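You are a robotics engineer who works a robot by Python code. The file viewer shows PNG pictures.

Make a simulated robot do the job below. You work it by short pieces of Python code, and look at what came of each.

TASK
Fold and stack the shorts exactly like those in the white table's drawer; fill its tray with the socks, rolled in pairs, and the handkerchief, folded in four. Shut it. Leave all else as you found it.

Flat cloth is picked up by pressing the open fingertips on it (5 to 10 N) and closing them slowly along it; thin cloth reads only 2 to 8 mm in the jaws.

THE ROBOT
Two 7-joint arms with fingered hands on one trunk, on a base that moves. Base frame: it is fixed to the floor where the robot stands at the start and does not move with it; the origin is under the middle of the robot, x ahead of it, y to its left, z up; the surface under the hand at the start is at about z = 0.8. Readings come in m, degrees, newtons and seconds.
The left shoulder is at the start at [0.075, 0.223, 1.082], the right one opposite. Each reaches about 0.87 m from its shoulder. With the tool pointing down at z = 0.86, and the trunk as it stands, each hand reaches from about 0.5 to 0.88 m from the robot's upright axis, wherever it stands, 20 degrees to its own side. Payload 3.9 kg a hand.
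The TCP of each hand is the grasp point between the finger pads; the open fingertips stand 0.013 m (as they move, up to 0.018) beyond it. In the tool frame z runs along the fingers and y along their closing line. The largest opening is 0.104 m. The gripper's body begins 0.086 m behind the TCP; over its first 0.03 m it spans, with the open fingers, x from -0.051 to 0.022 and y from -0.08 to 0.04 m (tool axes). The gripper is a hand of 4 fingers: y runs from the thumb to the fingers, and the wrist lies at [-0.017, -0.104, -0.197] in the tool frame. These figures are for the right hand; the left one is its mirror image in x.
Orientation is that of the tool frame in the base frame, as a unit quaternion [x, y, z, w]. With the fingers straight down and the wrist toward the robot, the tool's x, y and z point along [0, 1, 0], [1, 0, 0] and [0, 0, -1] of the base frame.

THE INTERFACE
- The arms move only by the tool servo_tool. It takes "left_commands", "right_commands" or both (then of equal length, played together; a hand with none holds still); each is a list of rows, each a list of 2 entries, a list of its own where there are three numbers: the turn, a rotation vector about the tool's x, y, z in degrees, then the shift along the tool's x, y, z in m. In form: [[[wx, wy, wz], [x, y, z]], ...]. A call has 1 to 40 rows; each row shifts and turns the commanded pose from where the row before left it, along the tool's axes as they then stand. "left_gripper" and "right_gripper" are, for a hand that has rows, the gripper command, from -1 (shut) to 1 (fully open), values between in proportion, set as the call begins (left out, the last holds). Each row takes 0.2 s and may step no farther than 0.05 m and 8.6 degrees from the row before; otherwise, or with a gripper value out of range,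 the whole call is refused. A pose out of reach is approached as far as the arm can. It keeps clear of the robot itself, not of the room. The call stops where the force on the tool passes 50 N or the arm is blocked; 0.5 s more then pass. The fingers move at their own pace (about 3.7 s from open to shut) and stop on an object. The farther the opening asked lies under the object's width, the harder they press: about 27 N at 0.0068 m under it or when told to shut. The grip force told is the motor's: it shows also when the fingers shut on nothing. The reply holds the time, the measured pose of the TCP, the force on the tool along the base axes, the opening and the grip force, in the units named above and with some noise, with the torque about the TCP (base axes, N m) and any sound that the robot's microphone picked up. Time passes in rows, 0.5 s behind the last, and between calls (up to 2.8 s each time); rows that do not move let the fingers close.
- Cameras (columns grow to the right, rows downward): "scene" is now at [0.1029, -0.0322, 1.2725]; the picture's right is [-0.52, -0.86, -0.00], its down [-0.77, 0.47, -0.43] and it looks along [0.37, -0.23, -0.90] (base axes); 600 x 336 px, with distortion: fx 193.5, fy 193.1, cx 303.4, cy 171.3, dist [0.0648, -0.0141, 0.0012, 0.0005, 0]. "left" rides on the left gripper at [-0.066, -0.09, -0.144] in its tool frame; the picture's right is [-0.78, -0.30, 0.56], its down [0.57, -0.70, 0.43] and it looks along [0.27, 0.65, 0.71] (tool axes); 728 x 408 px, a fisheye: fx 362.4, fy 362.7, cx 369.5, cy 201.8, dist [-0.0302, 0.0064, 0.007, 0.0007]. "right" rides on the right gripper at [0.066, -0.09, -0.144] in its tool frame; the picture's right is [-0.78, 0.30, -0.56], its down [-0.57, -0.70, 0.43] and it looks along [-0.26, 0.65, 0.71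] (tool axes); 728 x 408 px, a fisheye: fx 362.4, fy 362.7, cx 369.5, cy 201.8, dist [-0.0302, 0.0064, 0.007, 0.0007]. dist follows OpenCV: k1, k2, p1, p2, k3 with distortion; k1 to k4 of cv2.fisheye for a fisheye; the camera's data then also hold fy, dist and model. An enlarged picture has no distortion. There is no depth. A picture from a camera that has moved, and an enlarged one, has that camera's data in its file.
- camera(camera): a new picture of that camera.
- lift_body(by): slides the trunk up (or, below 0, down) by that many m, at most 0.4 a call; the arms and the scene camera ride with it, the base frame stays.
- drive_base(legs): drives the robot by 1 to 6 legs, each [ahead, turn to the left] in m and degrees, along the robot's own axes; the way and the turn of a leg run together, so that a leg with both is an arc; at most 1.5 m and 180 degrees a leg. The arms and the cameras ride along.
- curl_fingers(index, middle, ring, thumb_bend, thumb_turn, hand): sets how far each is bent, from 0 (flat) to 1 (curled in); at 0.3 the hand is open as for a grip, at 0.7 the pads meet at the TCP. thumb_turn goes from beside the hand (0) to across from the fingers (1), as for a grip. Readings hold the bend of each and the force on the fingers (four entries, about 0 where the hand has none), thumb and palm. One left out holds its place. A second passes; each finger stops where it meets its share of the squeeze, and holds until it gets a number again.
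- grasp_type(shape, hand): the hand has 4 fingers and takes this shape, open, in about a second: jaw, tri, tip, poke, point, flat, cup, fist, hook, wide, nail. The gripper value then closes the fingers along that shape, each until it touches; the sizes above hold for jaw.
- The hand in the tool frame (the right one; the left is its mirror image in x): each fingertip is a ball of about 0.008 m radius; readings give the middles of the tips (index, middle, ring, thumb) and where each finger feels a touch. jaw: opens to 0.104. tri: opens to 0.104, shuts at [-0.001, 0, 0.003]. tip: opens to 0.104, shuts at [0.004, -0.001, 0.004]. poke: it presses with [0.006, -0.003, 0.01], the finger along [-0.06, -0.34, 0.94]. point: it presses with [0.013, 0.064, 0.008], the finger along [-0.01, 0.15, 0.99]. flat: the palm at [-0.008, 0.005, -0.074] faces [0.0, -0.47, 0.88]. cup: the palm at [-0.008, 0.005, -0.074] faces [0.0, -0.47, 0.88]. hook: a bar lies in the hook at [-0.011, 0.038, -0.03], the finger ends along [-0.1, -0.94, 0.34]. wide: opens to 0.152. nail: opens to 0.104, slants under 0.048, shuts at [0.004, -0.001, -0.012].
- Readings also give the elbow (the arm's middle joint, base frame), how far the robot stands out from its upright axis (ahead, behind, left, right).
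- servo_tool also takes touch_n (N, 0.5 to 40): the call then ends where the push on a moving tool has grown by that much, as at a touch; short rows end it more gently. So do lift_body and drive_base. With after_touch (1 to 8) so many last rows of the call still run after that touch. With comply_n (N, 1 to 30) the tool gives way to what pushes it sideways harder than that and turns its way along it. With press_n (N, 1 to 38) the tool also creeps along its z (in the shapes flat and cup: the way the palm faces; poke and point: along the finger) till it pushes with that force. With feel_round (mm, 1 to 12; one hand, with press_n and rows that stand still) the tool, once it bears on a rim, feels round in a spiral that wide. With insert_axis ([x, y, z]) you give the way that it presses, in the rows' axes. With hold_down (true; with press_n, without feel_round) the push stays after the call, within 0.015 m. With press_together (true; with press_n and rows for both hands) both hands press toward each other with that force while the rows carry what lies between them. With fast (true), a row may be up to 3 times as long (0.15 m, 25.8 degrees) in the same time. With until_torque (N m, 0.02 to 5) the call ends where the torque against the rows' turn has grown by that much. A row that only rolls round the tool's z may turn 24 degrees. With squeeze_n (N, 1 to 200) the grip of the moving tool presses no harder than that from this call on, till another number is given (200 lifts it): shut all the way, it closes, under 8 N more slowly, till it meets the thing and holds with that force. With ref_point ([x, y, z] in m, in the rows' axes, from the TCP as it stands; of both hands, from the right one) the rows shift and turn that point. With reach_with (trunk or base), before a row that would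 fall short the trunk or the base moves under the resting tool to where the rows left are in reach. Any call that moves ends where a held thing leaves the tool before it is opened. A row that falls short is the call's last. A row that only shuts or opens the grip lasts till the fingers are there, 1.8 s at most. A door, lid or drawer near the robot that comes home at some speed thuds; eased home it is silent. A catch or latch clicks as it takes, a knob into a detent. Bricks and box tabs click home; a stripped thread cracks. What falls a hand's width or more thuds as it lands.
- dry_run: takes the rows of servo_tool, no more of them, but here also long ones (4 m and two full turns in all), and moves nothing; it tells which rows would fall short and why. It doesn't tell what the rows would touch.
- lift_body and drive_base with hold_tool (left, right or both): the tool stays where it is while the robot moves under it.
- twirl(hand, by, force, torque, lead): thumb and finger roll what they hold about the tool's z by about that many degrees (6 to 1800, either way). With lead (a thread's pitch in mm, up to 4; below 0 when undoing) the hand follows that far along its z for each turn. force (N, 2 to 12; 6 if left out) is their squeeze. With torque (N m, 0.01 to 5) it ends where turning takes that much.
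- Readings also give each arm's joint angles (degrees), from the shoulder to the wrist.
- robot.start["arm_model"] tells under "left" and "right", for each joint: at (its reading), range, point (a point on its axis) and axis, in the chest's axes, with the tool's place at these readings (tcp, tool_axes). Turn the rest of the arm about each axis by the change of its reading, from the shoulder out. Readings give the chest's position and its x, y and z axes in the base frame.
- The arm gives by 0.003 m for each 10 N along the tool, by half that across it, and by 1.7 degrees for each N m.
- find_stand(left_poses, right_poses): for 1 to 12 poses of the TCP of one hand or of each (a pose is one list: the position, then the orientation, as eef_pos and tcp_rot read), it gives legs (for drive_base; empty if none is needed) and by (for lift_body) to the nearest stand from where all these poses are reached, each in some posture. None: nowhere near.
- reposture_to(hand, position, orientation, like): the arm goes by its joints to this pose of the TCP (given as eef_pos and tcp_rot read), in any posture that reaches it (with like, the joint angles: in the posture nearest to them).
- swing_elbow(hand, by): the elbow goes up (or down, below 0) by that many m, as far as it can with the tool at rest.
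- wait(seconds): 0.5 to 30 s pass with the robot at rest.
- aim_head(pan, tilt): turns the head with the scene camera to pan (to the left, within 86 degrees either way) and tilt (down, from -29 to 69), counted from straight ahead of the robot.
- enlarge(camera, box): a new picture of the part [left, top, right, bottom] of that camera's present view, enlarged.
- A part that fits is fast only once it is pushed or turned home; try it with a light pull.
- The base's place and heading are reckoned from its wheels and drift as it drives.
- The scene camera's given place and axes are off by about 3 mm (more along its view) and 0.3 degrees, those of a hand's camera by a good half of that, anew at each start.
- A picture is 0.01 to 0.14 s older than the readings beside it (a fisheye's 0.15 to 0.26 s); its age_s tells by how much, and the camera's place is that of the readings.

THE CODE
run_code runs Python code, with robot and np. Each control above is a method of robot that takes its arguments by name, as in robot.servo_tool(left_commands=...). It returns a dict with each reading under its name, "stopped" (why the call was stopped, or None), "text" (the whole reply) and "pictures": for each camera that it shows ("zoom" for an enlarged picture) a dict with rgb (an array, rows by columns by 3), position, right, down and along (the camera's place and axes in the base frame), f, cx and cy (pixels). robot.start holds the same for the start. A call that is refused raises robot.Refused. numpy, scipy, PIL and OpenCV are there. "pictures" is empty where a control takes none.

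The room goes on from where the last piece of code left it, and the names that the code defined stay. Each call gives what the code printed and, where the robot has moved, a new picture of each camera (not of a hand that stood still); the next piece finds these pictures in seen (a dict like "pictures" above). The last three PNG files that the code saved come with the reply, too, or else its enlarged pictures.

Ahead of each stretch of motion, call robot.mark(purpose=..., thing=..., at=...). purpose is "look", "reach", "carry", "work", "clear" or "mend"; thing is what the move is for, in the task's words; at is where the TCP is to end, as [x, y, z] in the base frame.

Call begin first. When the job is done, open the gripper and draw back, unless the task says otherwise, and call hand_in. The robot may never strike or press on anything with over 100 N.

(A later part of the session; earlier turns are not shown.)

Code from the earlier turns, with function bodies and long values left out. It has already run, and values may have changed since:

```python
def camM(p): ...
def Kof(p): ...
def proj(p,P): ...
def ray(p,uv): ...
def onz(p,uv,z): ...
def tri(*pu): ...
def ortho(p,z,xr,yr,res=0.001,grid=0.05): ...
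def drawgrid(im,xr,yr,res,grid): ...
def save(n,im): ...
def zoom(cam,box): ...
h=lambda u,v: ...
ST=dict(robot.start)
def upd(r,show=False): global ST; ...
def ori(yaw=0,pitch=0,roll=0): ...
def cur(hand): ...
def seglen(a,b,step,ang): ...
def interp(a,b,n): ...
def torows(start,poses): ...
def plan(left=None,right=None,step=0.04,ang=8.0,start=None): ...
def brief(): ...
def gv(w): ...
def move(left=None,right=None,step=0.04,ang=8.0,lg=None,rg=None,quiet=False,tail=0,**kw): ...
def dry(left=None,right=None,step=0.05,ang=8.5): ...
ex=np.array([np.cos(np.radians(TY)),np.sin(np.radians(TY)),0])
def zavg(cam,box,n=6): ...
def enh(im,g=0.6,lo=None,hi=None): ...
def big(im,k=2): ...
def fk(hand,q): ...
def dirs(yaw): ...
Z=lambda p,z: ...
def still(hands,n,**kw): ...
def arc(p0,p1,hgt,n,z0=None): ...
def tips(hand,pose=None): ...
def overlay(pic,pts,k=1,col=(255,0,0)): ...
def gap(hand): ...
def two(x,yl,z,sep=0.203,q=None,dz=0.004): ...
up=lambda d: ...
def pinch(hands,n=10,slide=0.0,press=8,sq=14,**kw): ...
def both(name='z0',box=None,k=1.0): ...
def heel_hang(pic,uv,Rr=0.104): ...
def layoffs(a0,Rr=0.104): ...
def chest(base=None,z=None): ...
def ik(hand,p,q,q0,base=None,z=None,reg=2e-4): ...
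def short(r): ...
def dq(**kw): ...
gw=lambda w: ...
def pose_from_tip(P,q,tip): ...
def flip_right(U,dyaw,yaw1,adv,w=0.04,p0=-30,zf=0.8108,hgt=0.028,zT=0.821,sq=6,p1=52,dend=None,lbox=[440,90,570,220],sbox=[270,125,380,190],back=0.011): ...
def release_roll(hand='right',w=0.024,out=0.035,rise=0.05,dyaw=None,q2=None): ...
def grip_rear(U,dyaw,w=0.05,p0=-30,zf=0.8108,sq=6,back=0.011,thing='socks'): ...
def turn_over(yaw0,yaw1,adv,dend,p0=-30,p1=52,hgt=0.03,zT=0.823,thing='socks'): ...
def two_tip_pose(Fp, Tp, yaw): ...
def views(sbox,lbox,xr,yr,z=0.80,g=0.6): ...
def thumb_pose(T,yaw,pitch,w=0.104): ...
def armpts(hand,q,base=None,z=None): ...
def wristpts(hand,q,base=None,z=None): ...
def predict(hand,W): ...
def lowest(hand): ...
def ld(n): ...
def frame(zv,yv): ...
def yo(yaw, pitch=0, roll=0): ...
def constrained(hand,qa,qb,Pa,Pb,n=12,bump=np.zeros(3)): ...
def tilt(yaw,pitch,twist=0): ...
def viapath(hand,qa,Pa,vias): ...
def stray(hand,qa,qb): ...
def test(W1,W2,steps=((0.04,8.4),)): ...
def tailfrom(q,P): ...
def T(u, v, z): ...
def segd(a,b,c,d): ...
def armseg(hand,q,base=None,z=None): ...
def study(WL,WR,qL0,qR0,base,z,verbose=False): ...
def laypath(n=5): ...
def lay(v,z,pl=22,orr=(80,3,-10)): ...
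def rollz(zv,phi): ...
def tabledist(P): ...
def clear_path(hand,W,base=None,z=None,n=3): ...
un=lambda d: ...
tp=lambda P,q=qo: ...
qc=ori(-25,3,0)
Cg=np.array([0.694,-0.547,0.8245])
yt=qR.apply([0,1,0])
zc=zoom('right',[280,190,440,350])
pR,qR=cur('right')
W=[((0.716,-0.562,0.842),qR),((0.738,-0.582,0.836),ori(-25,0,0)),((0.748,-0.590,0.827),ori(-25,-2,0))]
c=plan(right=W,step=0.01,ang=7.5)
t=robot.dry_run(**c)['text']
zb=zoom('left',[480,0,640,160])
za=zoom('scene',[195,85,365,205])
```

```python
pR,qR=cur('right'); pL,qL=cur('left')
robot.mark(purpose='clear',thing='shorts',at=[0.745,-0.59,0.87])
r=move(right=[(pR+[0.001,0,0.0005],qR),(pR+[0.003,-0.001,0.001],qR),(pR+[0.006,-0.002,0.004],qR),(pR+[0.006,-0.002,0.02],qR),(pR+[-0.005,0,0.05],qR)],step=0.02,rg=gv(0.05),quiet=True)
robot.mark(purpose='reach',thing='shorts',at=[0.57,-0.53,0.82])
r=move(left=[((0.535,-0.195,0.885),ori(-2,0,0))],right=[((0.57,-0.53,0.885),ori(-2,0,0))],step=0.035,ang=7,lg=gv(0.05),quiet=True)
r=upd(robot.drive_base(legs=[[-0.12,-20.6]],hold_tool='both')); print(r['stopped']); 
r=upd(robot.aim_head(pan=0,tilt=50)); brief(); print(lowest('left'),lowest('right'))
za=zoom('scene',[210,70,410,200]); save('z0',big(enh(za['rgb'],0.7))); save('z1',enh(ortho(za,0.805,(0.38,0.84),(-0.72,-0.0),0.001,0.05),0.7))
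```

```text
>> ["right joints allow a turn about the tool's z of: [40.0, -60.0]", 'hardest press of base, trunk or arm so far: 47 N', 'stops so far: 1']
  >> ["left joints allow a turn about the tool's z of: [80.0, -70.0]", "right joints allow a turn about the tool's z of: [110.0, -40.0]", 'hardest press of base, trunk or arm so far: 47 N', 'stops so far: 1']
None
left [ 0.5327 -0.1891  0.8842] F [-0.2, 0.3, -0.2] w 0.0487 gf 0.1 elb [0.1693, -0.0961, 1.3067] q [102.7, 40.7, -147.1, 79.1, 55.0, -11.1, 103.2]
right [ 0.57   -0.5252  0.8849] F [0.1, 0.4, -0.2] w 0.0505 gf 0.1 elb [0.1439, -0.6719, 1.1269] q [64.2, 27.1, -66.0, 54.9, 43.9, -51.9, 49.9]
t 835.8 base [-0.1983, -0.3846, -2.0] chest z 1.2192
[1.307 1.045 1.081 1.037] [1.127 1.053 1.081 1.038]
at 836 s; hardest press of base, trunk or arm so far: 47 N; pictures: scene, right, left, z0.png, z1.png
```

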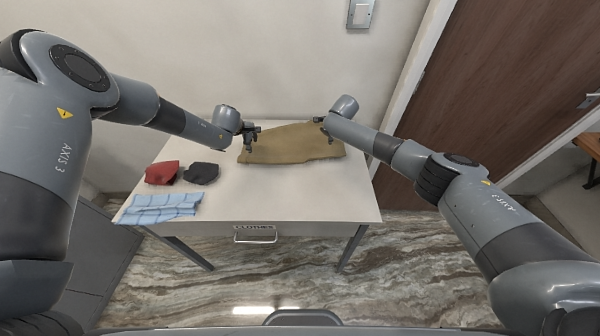

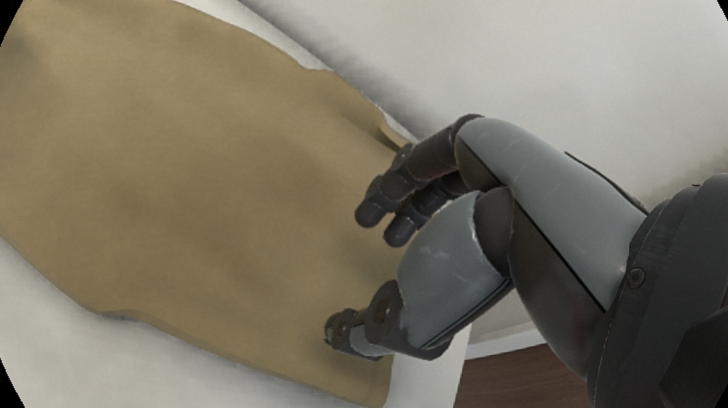

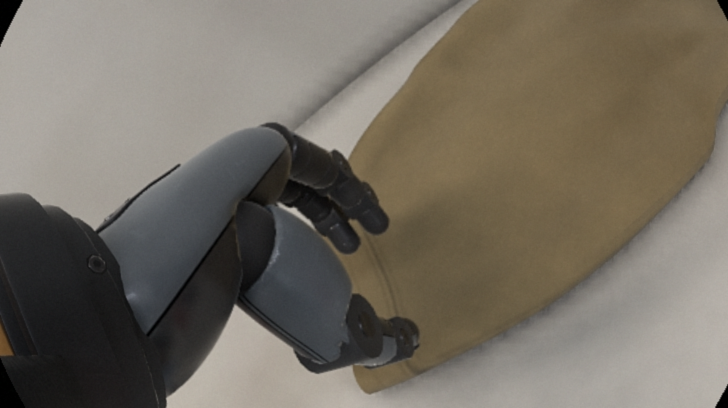

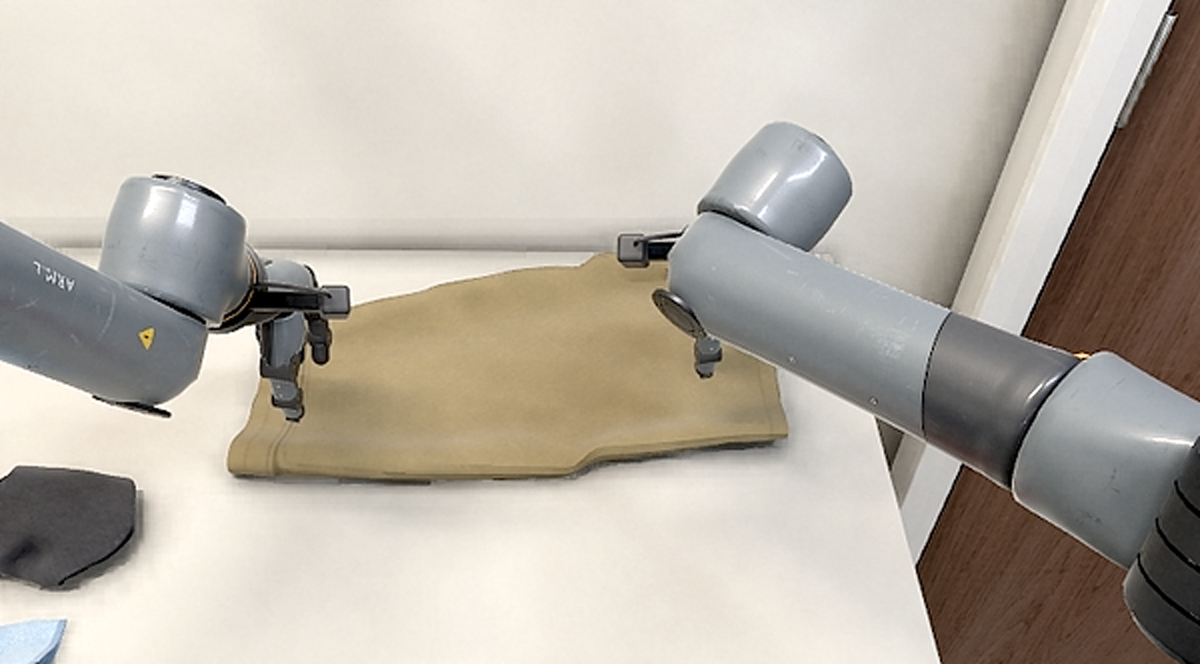

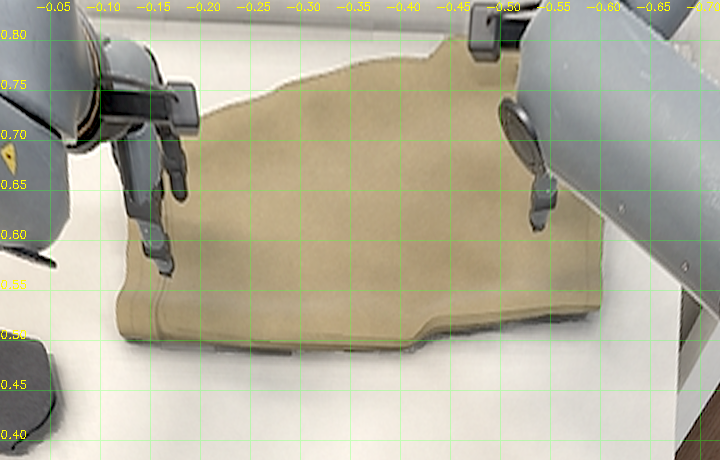

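```python
q0_=ori(-2,-0.5,0)
r=move(left=[((0.558,-0.20,0.835),q0_),((0.56,-0.20,0.8185),q0_)],right=[((0.588,-0.52,0.84),q0_),((0.59,-0.52,0.823),q0_)],step=[0.03,0.01],quiet=True)
robot.mark(purpose='work',thing='shorts',at=[0.345,-0.51,0.82])
r=still(['left','right'],3,press_n=4); brief()
pL,qL=cur('left'); pR,qR=cur('right')
WL=[(pL-ex*0.245,qL)]; WR=[(pR-ex*0.245,qR)]
t=dq(left=WL,right=WR); print(t[:150],predict('left',WL),predict('right',WR))
if 'every' in t:
    r=move(left=[(pL-ex*0.10,qL)],right=[(pR-ex*0.10,qR)],step=0.0125,press_n=4)
za=zoom('scene',[200,80,420,230]); save('z0',big(enh(za['rgb'],0.7)))
```

```text
>> ["left joints allow a turn about the tool's z of: [0.0, -50.0]", "right joints allow a turn about the tool's z of: [0.0, 0.0]", 'hardest press of base, trunk or arm so far: 47 N', 'stops so far: 1']
  >> ['right hand out of reach, approached as far as the arm can: row 1 (row 1: the arm is stretched; short by 0.0 m and 0.0 degrees)', 'hardest press of base, trunk or arm so far: 47 N', 'stops so far: 1']
left [ 0.5601 -0.2002  0.8193] F [-1.4, 0.3, 3.6] w 0.0487 gf 0.1 elb [0.181, -0.1159, 1.2251] q [88.1, 32.6, -137.4, 60.7, 71.5, -13.2, 82.7]
right [ 0.5865 -0.5205  0.8219] F [0.2, 0.2, -0.2] w 0.0505 gf 0.0 elb [0.1507, -0.567, 1.133] q [74.8, 7.6, -107.2, 18.0, 91.0, -31.7, 39.6]
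t 839.4 base [-0.1983, -0.3846, -2.0] chest z 1.2196
every row is in reach (array([1.255, 0.983, 1.016, 0.972]), array([  80.,   72., -127.,  120.,    8.,  -43.,  117.])) (array([1.154, 0.982, 1.019, 0.975]), array([ 58.,  56., -93., 113.,  20., -60.,  97.]))
  >> ['right hand out of reach, approached as far as the arm can: row 1 (row 1: joint 4 at its end (1 is at the shoulder); short by 0.003 m and 0.0 degrees)', "left joints allow a turn about the tool's z of: [10.0, -60.0]", "right joints allow a turn about the tool's z of: [20.0, -20.0]", 'hardest press of base, trunk or arm so far: 47 N', 'stops so far: 1']
left [ 0.5486 -0.1997  0.8184] F [0.9, 0.7, 3.2] w 0.051 gf 0.0 elb [0.1782, -0.0992, 1.23] q [87.7, 36.4, -134.9, 65.3, 60.9, -15.1, 89.7]
right [ 0.5774 -0.5208  0.8204] F [0.4, 0.7, -0.5] w 0.0505 gf 0.1 elb [0.1351, -0.526, 1.118] q [72.8, -1.3, -101.9, 1.8, 96.3, -33.4, 26.6]
t 840.3 base [-0.1983, -0.3846, -2.0] chest z 1.2195
at 840 s; hardest press of base, trunk or arm so far: 47 N; pictures: scene, right, left, z0.png
```

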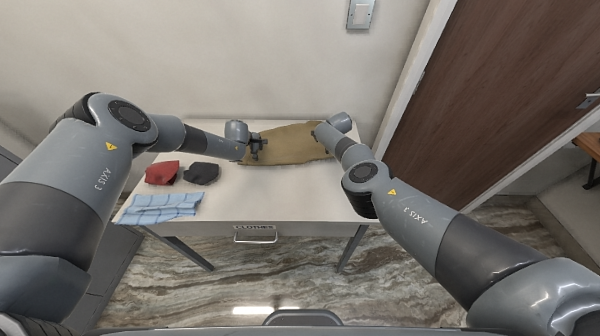

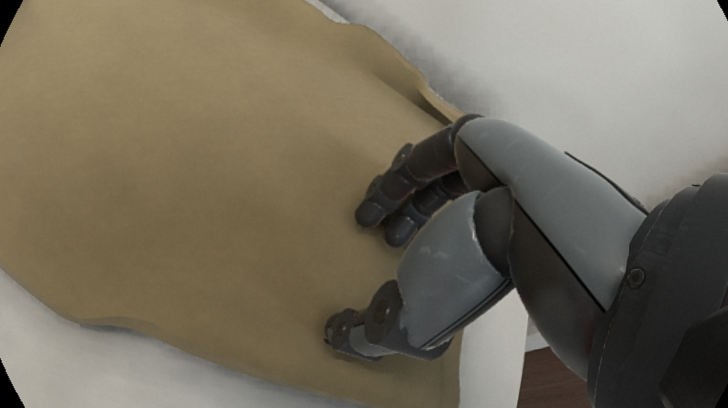

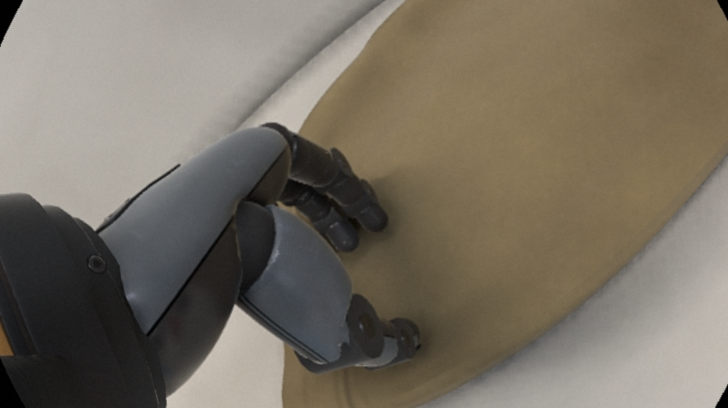

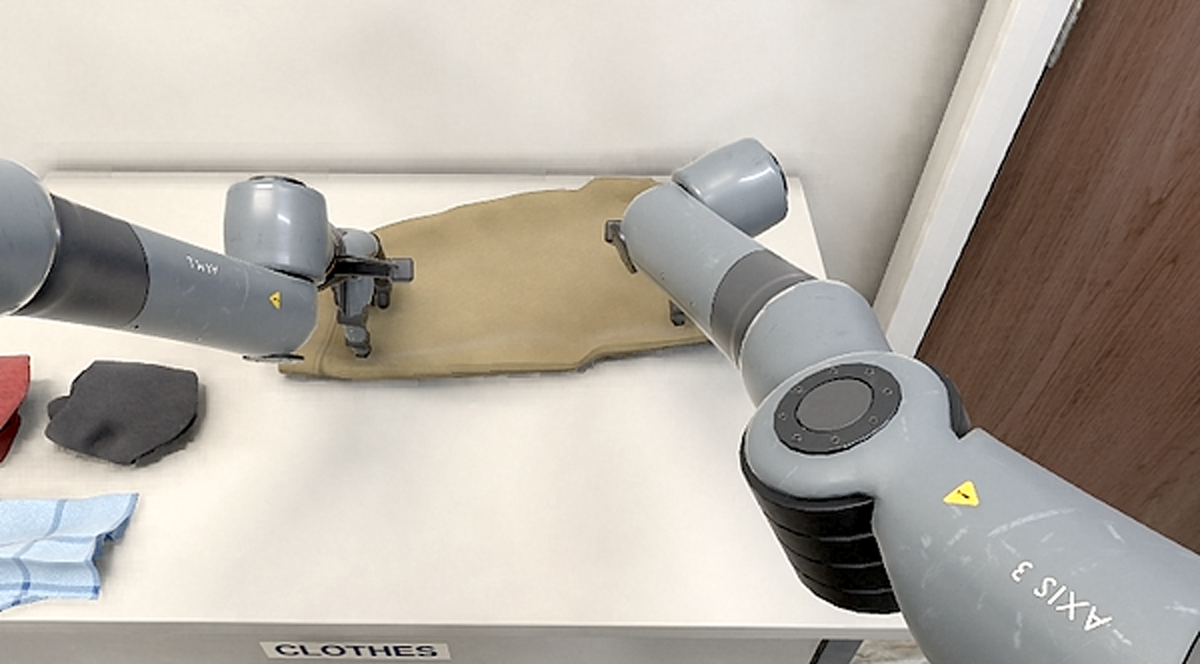

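```python
r=upd(robot.lift_body(by=-0.07,hold_tool='both')); print(r['stopped']); brief()
r=still(['left','right'],3,press_n=4); brief()
pL,qL=cur('left'); pR,qR=cur('right')
if ST['right_ft_force'][2]>2 and ST['left_ft_force'][2]>2:
    r=move(left=[(pL-ex*0.11,qL)],right=[(pR-ex*0.12,qR)],step=0.0125,press_n=4)
za=zoom('scene',[200,70,420,220]); save('z0',big(enh(za['rgb'],0.7)))
```

```text
None
left [ 0.5477 -0.1995  0.8185] F [0.1, 0.0, 2.8] w 0.0502 gf 0.1 elb [0.1782, -0.0992, 1.23] q [87.8, 36.4, -134.9, 65.4, 61.2, -15.0, 89.5]
right [ 0.5772 -0.52    0.8207] F [0.0, 0.4, -0.3] w 0.0505 gf 0.1 elb [0.1351, -0.526, 1.118] q [72.8, -1.3, -102.0, 1.8, 96.3, -33.5, 26.6]
t 844.5 base [-0.1983, -0.3846, -2.0] chest z 1.2195
  >> ['left_mean force: [0.19, 0.37, 3.3]', 'right_mean force: [0.4, 0.41, 0.54]', 'hardest press of base, trunk or arm so far: 47 N', 'stops so far: 1']
left [ 0.5474 -0.1996  0.8187] F [0.6, 0.4, 3.6] w 0.0496 gf 0.0 elb [0.1772, -0.099, 1.2299] q [87.7, 36.5, -134.7, 65.5, 60.6, -15.1, 89.9]
right [ 0.5768 -0.52    0.8164] F [0.4, 0.3, 1.8] w 0.0505 gf 0.0 elb [0.1361, -0.53, 1.1161] q [72.5, -0.6, -102.5, 3.3, 95.4, -32.9, 28.2]
t 845.4 base [-0.1983, -0.3846, -2.0] chest z 1.2195
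at 845 s; hardest press of base, trunk or arm so far: 47 N; pictures: scene, right, z0.png
```

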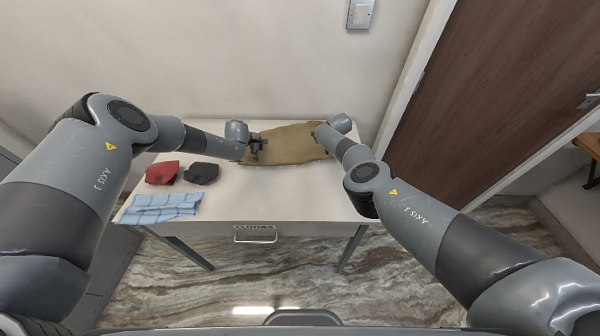

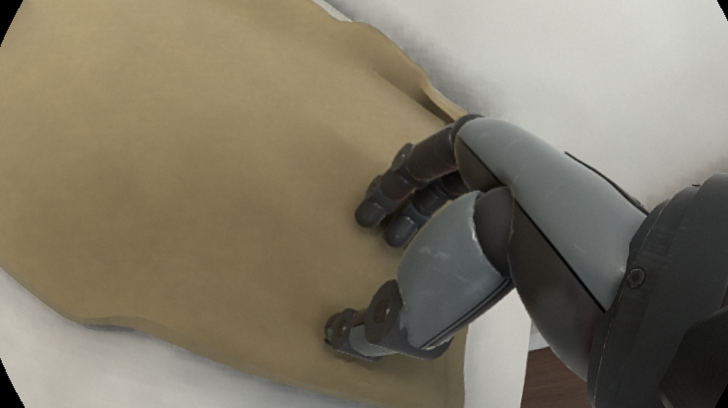

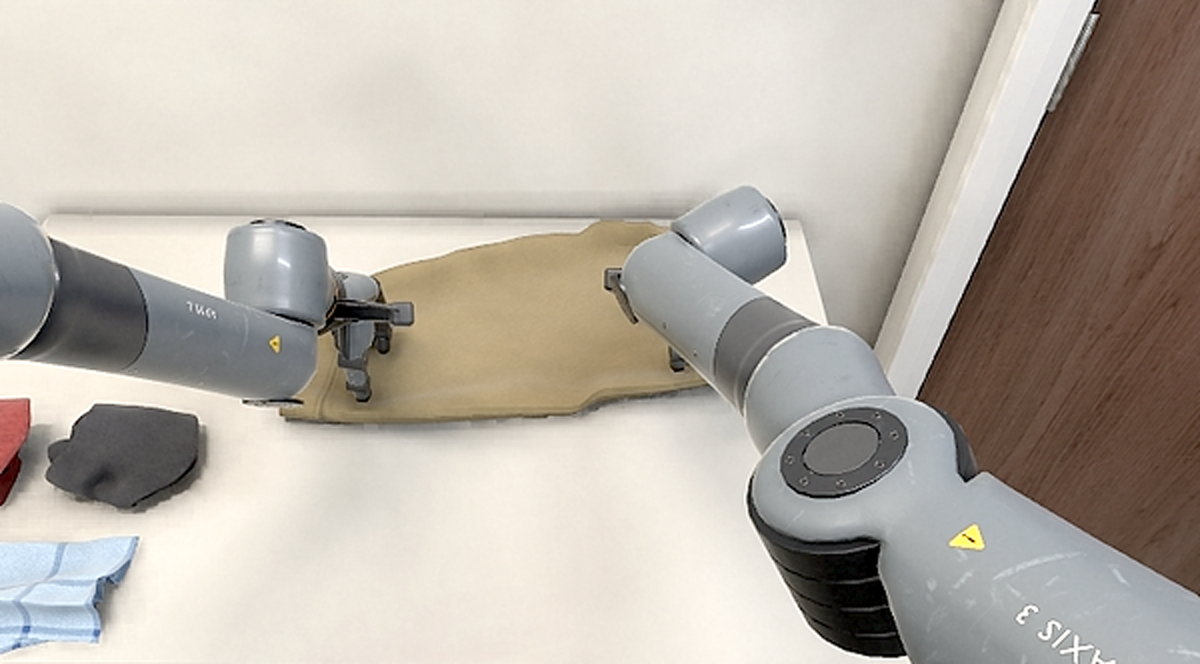

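```python
pL,qL=cur('left'); pR,qR=cur('right')
for st in (0.0125,0.02,0.03,0.045):
    c=plan(left=[(pL-ex*0.12,qL)],right=[(pR-ex*0.125,qR)],step=st); print(st,robot.dry_run(**c)['text'][:220].split('\n')[0])
q=np.array(ST['right_joint angles'])
for j4 in (2,10,20,30,40):
    qq=q.copy(); qq[3]=j4; w=wristpts('right',qq)[0]; sh=armpts('right',qq)[1][1]; print(j4,np.linalg.norm(w[2]-sh).round(4))
print(ik('right',pR,qR,[64,27,-66,55,44,-52,50]))
```

```text
0.0125 every row is in reach
0.02 every row is in reach
0.03 every row is in reach
0.045 every row is in reach
2 0.6348
10 0.6406
20 0.6434
30 0.6414
40 0.6346
(array([ 63.7092,  16.3538, -69.989 ,  36.0198,  45.5034, -41.3309,  47.4753]), np.float64(3.761507663810115e-05), np.float64(0.006407589400356933))
at 845 s; hardest press of base, trunk or arm so far: 47 N; pictures: scene
```

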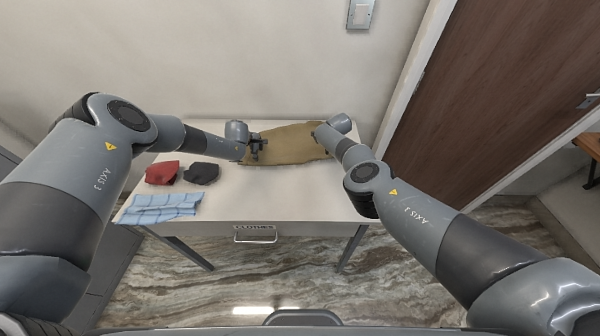

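```python
r=move(left=[(pL-ex*0.036+[0,0,-0.0005],qL)],right=[(pR-ex*0.04+[0,0,-0.0012],qR)],step=0.0125)
if ST['right_joint angles'][3]>35:
    pL,qL=cur('left'); pR,qR=cur('right')
    r=move(left=[(pL-ex*0.08,qL)],right=[(pR-ex*0.082,qR)],step=0.0125,press_n=4)
za=zoom('scene',[200,80,420,230]); save('z0',big(enh(za['rgb'],0.7)))
```

```text
>> ["left joints allow a turn about the tool's z of: [60.0, -80.0]", "right joints allow a turn about the tool's z of: [40.0, -50.0]", 'hardest press of base, trunk or arm so far: 47 N', 'stops so far: 1']
left [ 0.5118 -0.1979  0.8173] F [0.3, 0.3, 2.7] w 0.0505 gf 0.1 elb [0.161, -0.052, 1.229] q [84.0, 46.3, -124.7, 76.8, 44.8, -22.5, 94.6]
right [ 0.5373 -0.5181  0.8153] F [0.5, 0.4, 1.8] w 0.0499 gf 0.1 elb [0.0901, -0.578, 1.031] q [44.7, -0.6, -10.9, 47.8, -3.5, -55.1, 25.6]
t 848.5 base [-0.1983, -0.3846, -2.0] chest z 1.2193
  >> ["left joints allow a turn about the tool's z of: [110.0, -130.0]", "right joints allow a turn about the tool's z of: [40.0, -90.0]", 'hardest press of base, trunk or arm so far: 47 N', 'stops so far: 1']
left [ 0.432  -0.1943  0.8159] F [0.3, 0.5, 3.7] w 0.0499 gf 0.2 elb [0.1269, 0.006, 1.234] q [79.8, 59.4, -119.2, 96.7, 26.8, -32.5, 103.7]
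right [ 0.4559 -0.5156  0.8145] F [1.5, 0.3, 4.0] w 0.0499 gf 0.0 elb [0.0122, -0.5821, 0.9687] q [25.2, -3.0, -13.2, 75.9, -9.9, -65.3, 23.4]
t 850.4 base [-0.1983, -0.3846, -2.0] chest z 1.2193
at 850 s; hardest press of base, trunk or arm so far: 47 N; pictures: scene, right, left, z0.png
```

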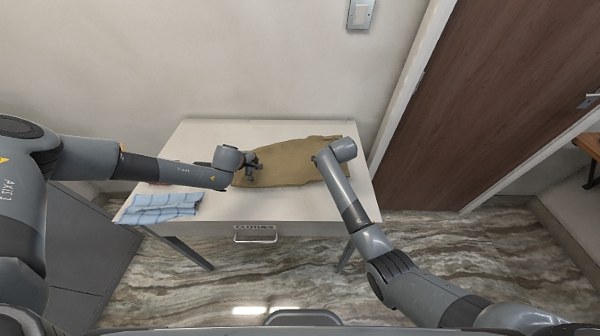

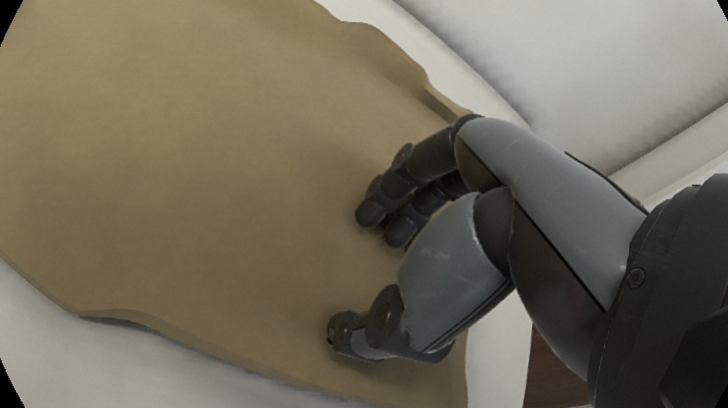

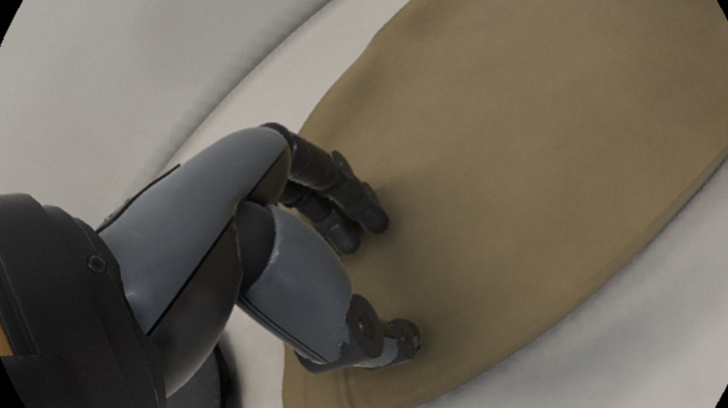

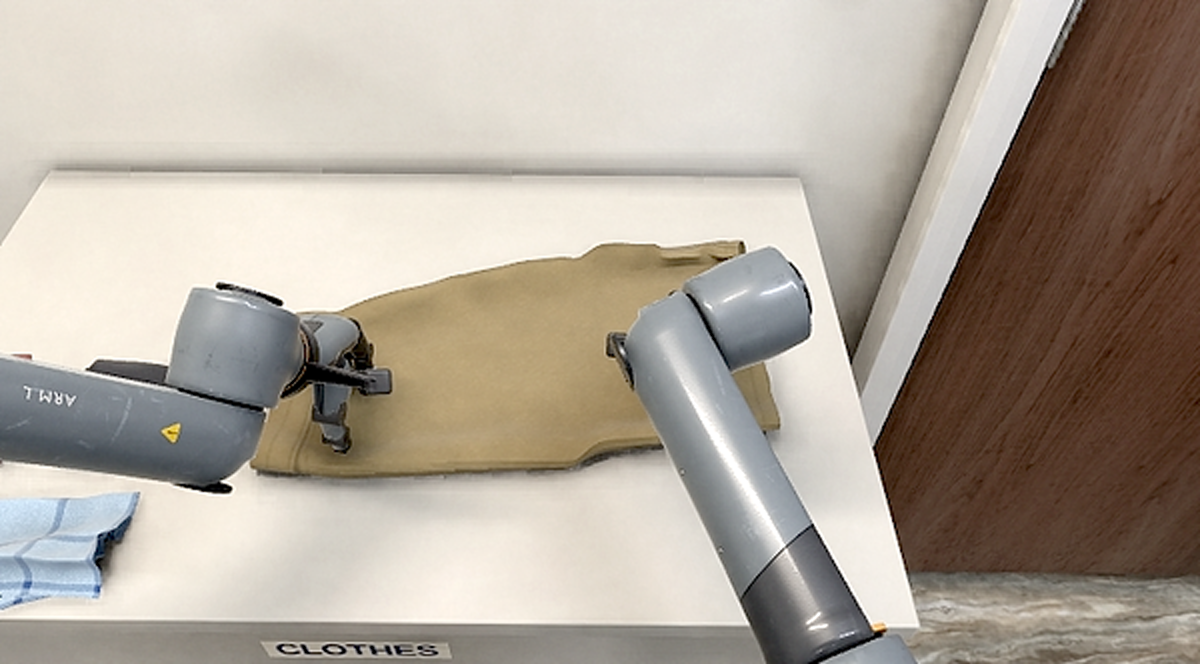

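```python
pL,qL=cur('left'); pR,qR=cur('right')
WL=[(pL-ex*0.118,qL)]; WR=[(pR-ex*0.125,qR)]
c=plan(left=WL,right=WR,step=0.0125); t=robot.dry_run(**c)['text']; print(t[:150],predict('left',WL),predict('right',WR))
if 'every' in t:
    r=move(left=WL,right=WR,step=0.0125,press_n=4)
    pL,qL=cur('left'); pR,qR=cur('right')
    robot.mark(purpose='clear',thing='shorts',at=(pR+[0,0,0.08]).round(3).tolist())
    r=move(left=[(pL+[0,0,0.03],qL),(pL+[0.0,0.06,0.10],qL)],right=[(pR+[0,0,0.03],qR),(pR+[0.06,-0.05,0.09],ori(10,10,5))],step=0.03,tail=1)
za=zoom('scene',[100,120,400,250]); save('z0',big(enh(za['rgb'],0.7))); save('z1',enh(ortho(za,0.805,(0.15,0.62),(-0.72,0.28),0.001,0.05),0.7))
```

```text
every row is in reach
left fingertips at the last pose, as now bent (base frame): [[0.346, -0.2, 0.811], [0.346, -0.179, 0.811], [0.348, -0.158, 0.813 (array([1.24 , 0.979, 1.013, 0.969]), array([  75.,   73., -121.,  120.,    9.,  -44.,  113.])) (array([0.932, 0.997, 1.011, 0.967]), array([  1.,  -3., -23., 104., -17., -72.,  23.]))
  >> ["left joints allow a turn about the tool's z of: [360.0, -110.0]", "right joints allow a turn about the tool's z of: [10.0, -230.0]", 'hardest press of base, trunk or arm so far: 47 N', 'stops so far: 1']
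left [ 0.3141 -0.1894  0.8149] F [0.7, 0.1, 3.9] w 0.049 gf 0.2 elb [0.072, 0.061, 1.2331] q [71.9, 73.4, -117.3, 119.1, 9.6, -44.2, 110.4]
right [ 0.3304 -0.5114  0.8148] F [1.4, 0.7, 4.3] w 0.0499 gf 0.0 elb [-0.1059, -0.5761, 0.933] q [0.7, -4.9, -21.5, 103.6, -17.6, -71.6, 21.2]
t 852.9 base [-0.1983, -0.3846, -2.0] chest z 1.2193
  >> ["left joints allow a turn about the tool's z of: [30.0, -100.0]", "right joints allow a turn about the tool's z of: [60.0, -210.0]", 'hardest press of base, trunk or arm so far: 47 N', 'stops so far: 1']
left [ 0.3139 -0.1282  0.9122] F [-0.5, 0.1, -0.6] w 0.0499 gf 0.1 elb [-0.0041, 0.096, 1.295] q [84.2, 93.6, -119.5, 130.9, 24.6, -39.1, 91.8]
right [ 0.3909 -0.5611  0.9024] F [0.1, 0.5, -0.2] w 0.0502 gf 0.0 elb [-0.0569, -0.677, 0.948] q [10.5, 15.0, -15.8, 111.0, 12.6, -68.9, 15.0]
t 854.8 base [-0.1983, -0.3846, -2.0] chest z 1.2195
at 855 s; hardest press of base, trunk or arm so far: 47 N; pictures: scene, right, left, z0.png, z1.png
```

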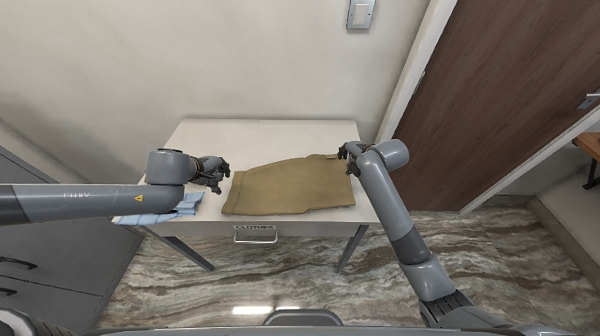

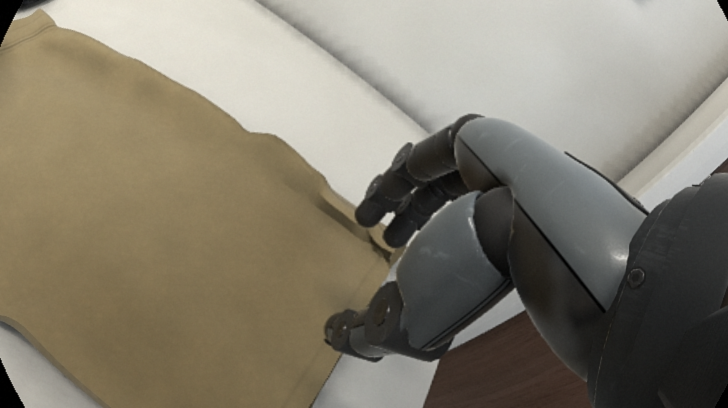

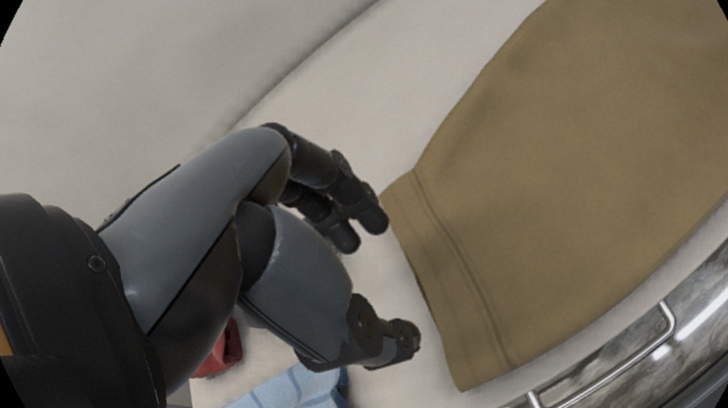

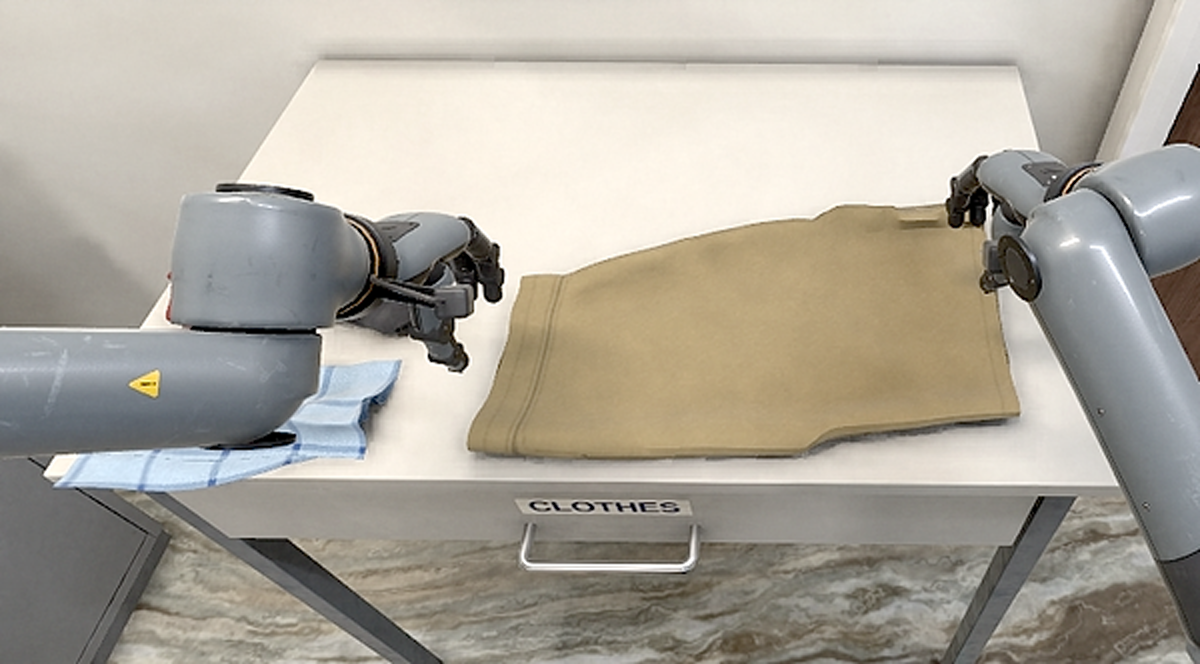

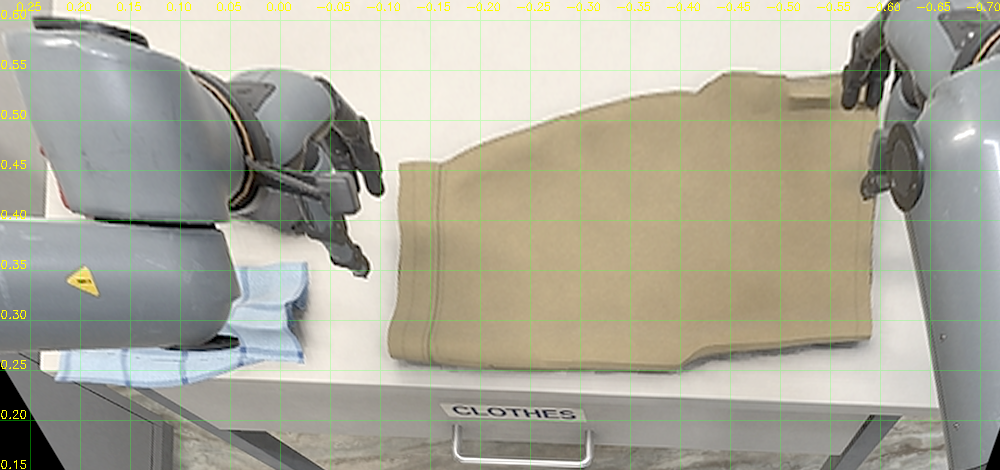

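```python
zc=zoom('right',[290,150,420,280]); save('z0',enh(zc['rgb'],0.6))
zs=zoom('scene',[310,145,360,173]); save('z1',big(enh(zs['rgb'],0.6)))
```

```text
at 855 s; hardest press of base, trunk or arm so far: 47 N; pictures: z0.png, z1.png
```

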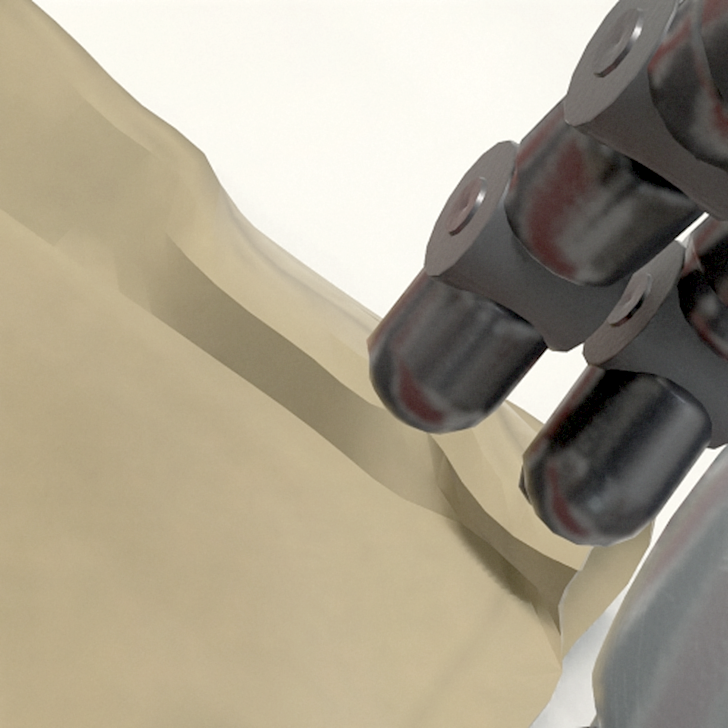

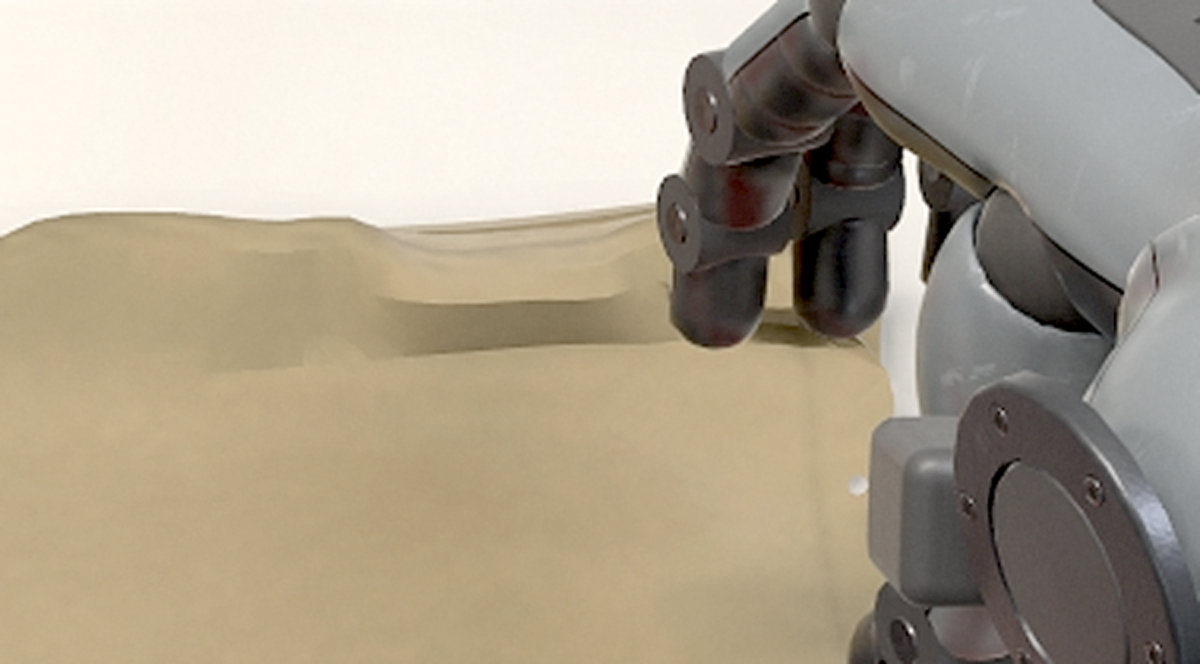

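```python
robot.mark(purpose='reach',thing='handkerchief',at=[0.30,0.10,0.90])
r=upd(robot.drive_base(legs=[[0.0,30]])); print(r['stopped']); brief()
ps=robot.camera(camera='scene')['pictures']['scene']
uv=proj(ps,[(0.30,0.10,0.8)])[0]; print(uv)
za=zoom('scene',[uv[0]-60,uv[1]-38,uv[0]+60,uv[1]+38]); save('z0',big(enh(za['rgb'],0.8))); save('z1',enh(ortho(za,0.80,(0.18,0.54),(-0.12,0.28),0.0005,0.02),0.8))
```

```text
None
left [0.1136 0.0965 0.9121] F [-0.1, -0.1, -0.4] w 0.0499 gf 0.2 elb [-0.2741, 0.13, 1.2951] q [84.1, 93.4, -119.4, 130.8, 24.6, -39.2, 91.9]
right [ 0.3989 -0.2372  0.9019] F [-0.1, 0.1, -0.1] w 0.0502 gf 0.2 elb [0.071, -0.564, 0.9479] q [10.5, 15.0, -15.9, 110.9, 12.5, -68.9, 15.1]
t 856.9 base [-0.2005, -0.3864, 28.4] chest z 1.2195
[259.8816 167.7929]
at 857 s; hardest press of base, trunk or arm so far: 47 N; pictures: scene, right, left, z0.png, z1.png
```

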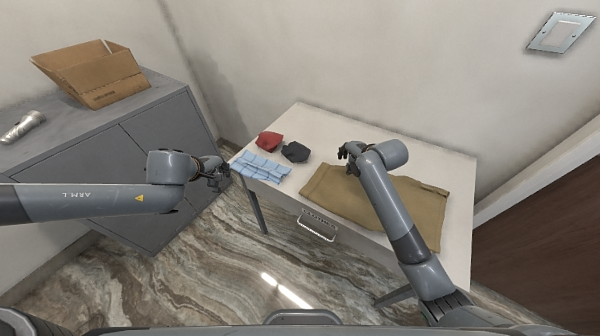

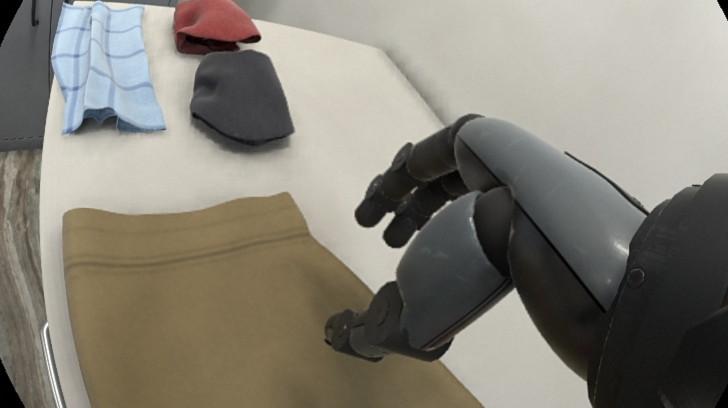

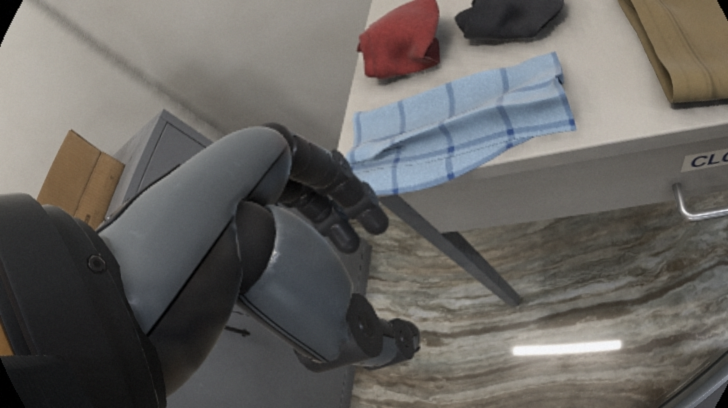

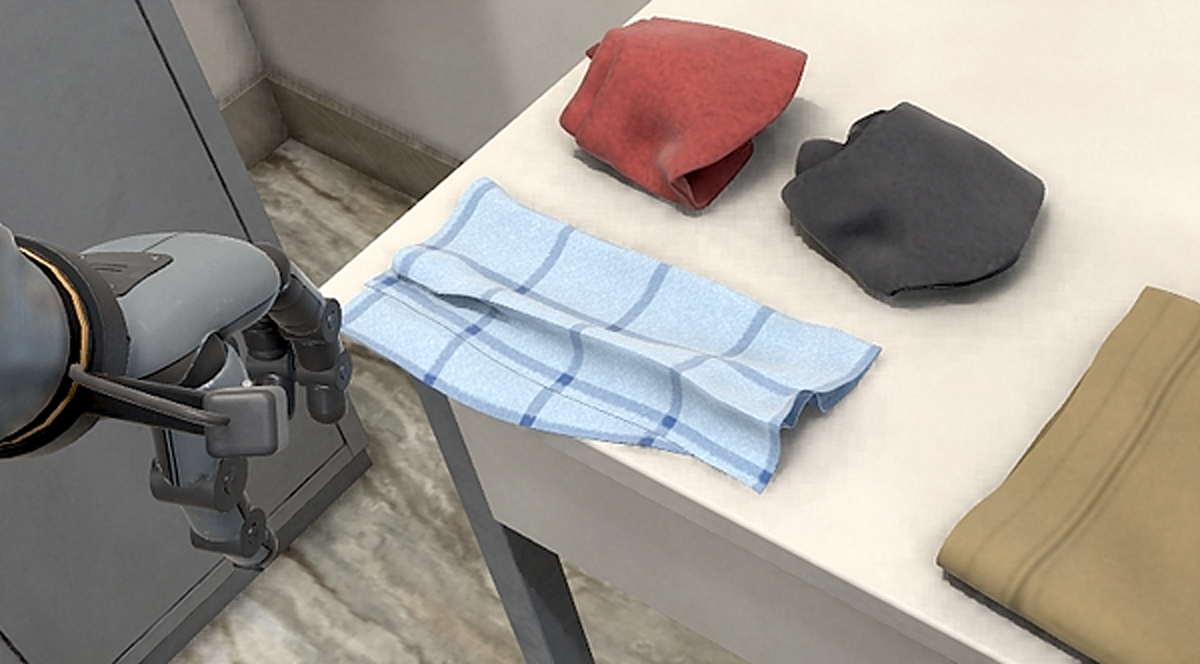

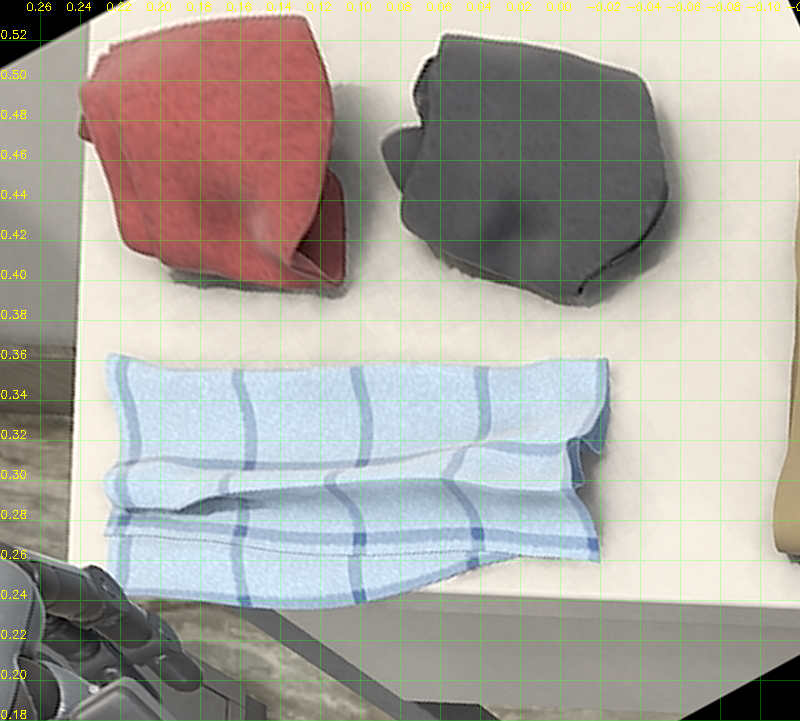

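```python
zc=zoom('right',[45,30,175,160]); save('z0',enh(zc['rgb'],0.9))
zb=zoom('left',[330,90,450,210]); save('z1',enh(zb['rgb'],0.9))
zb2=zoom('left',[470,35,590,155]); save('z2',enh(zb2['rgb'],0.9))
```

```text
at 857 s; hardest press of base, trunk or arm so far: 47 N; pictures: z0.png, z1.png, z2.png
```

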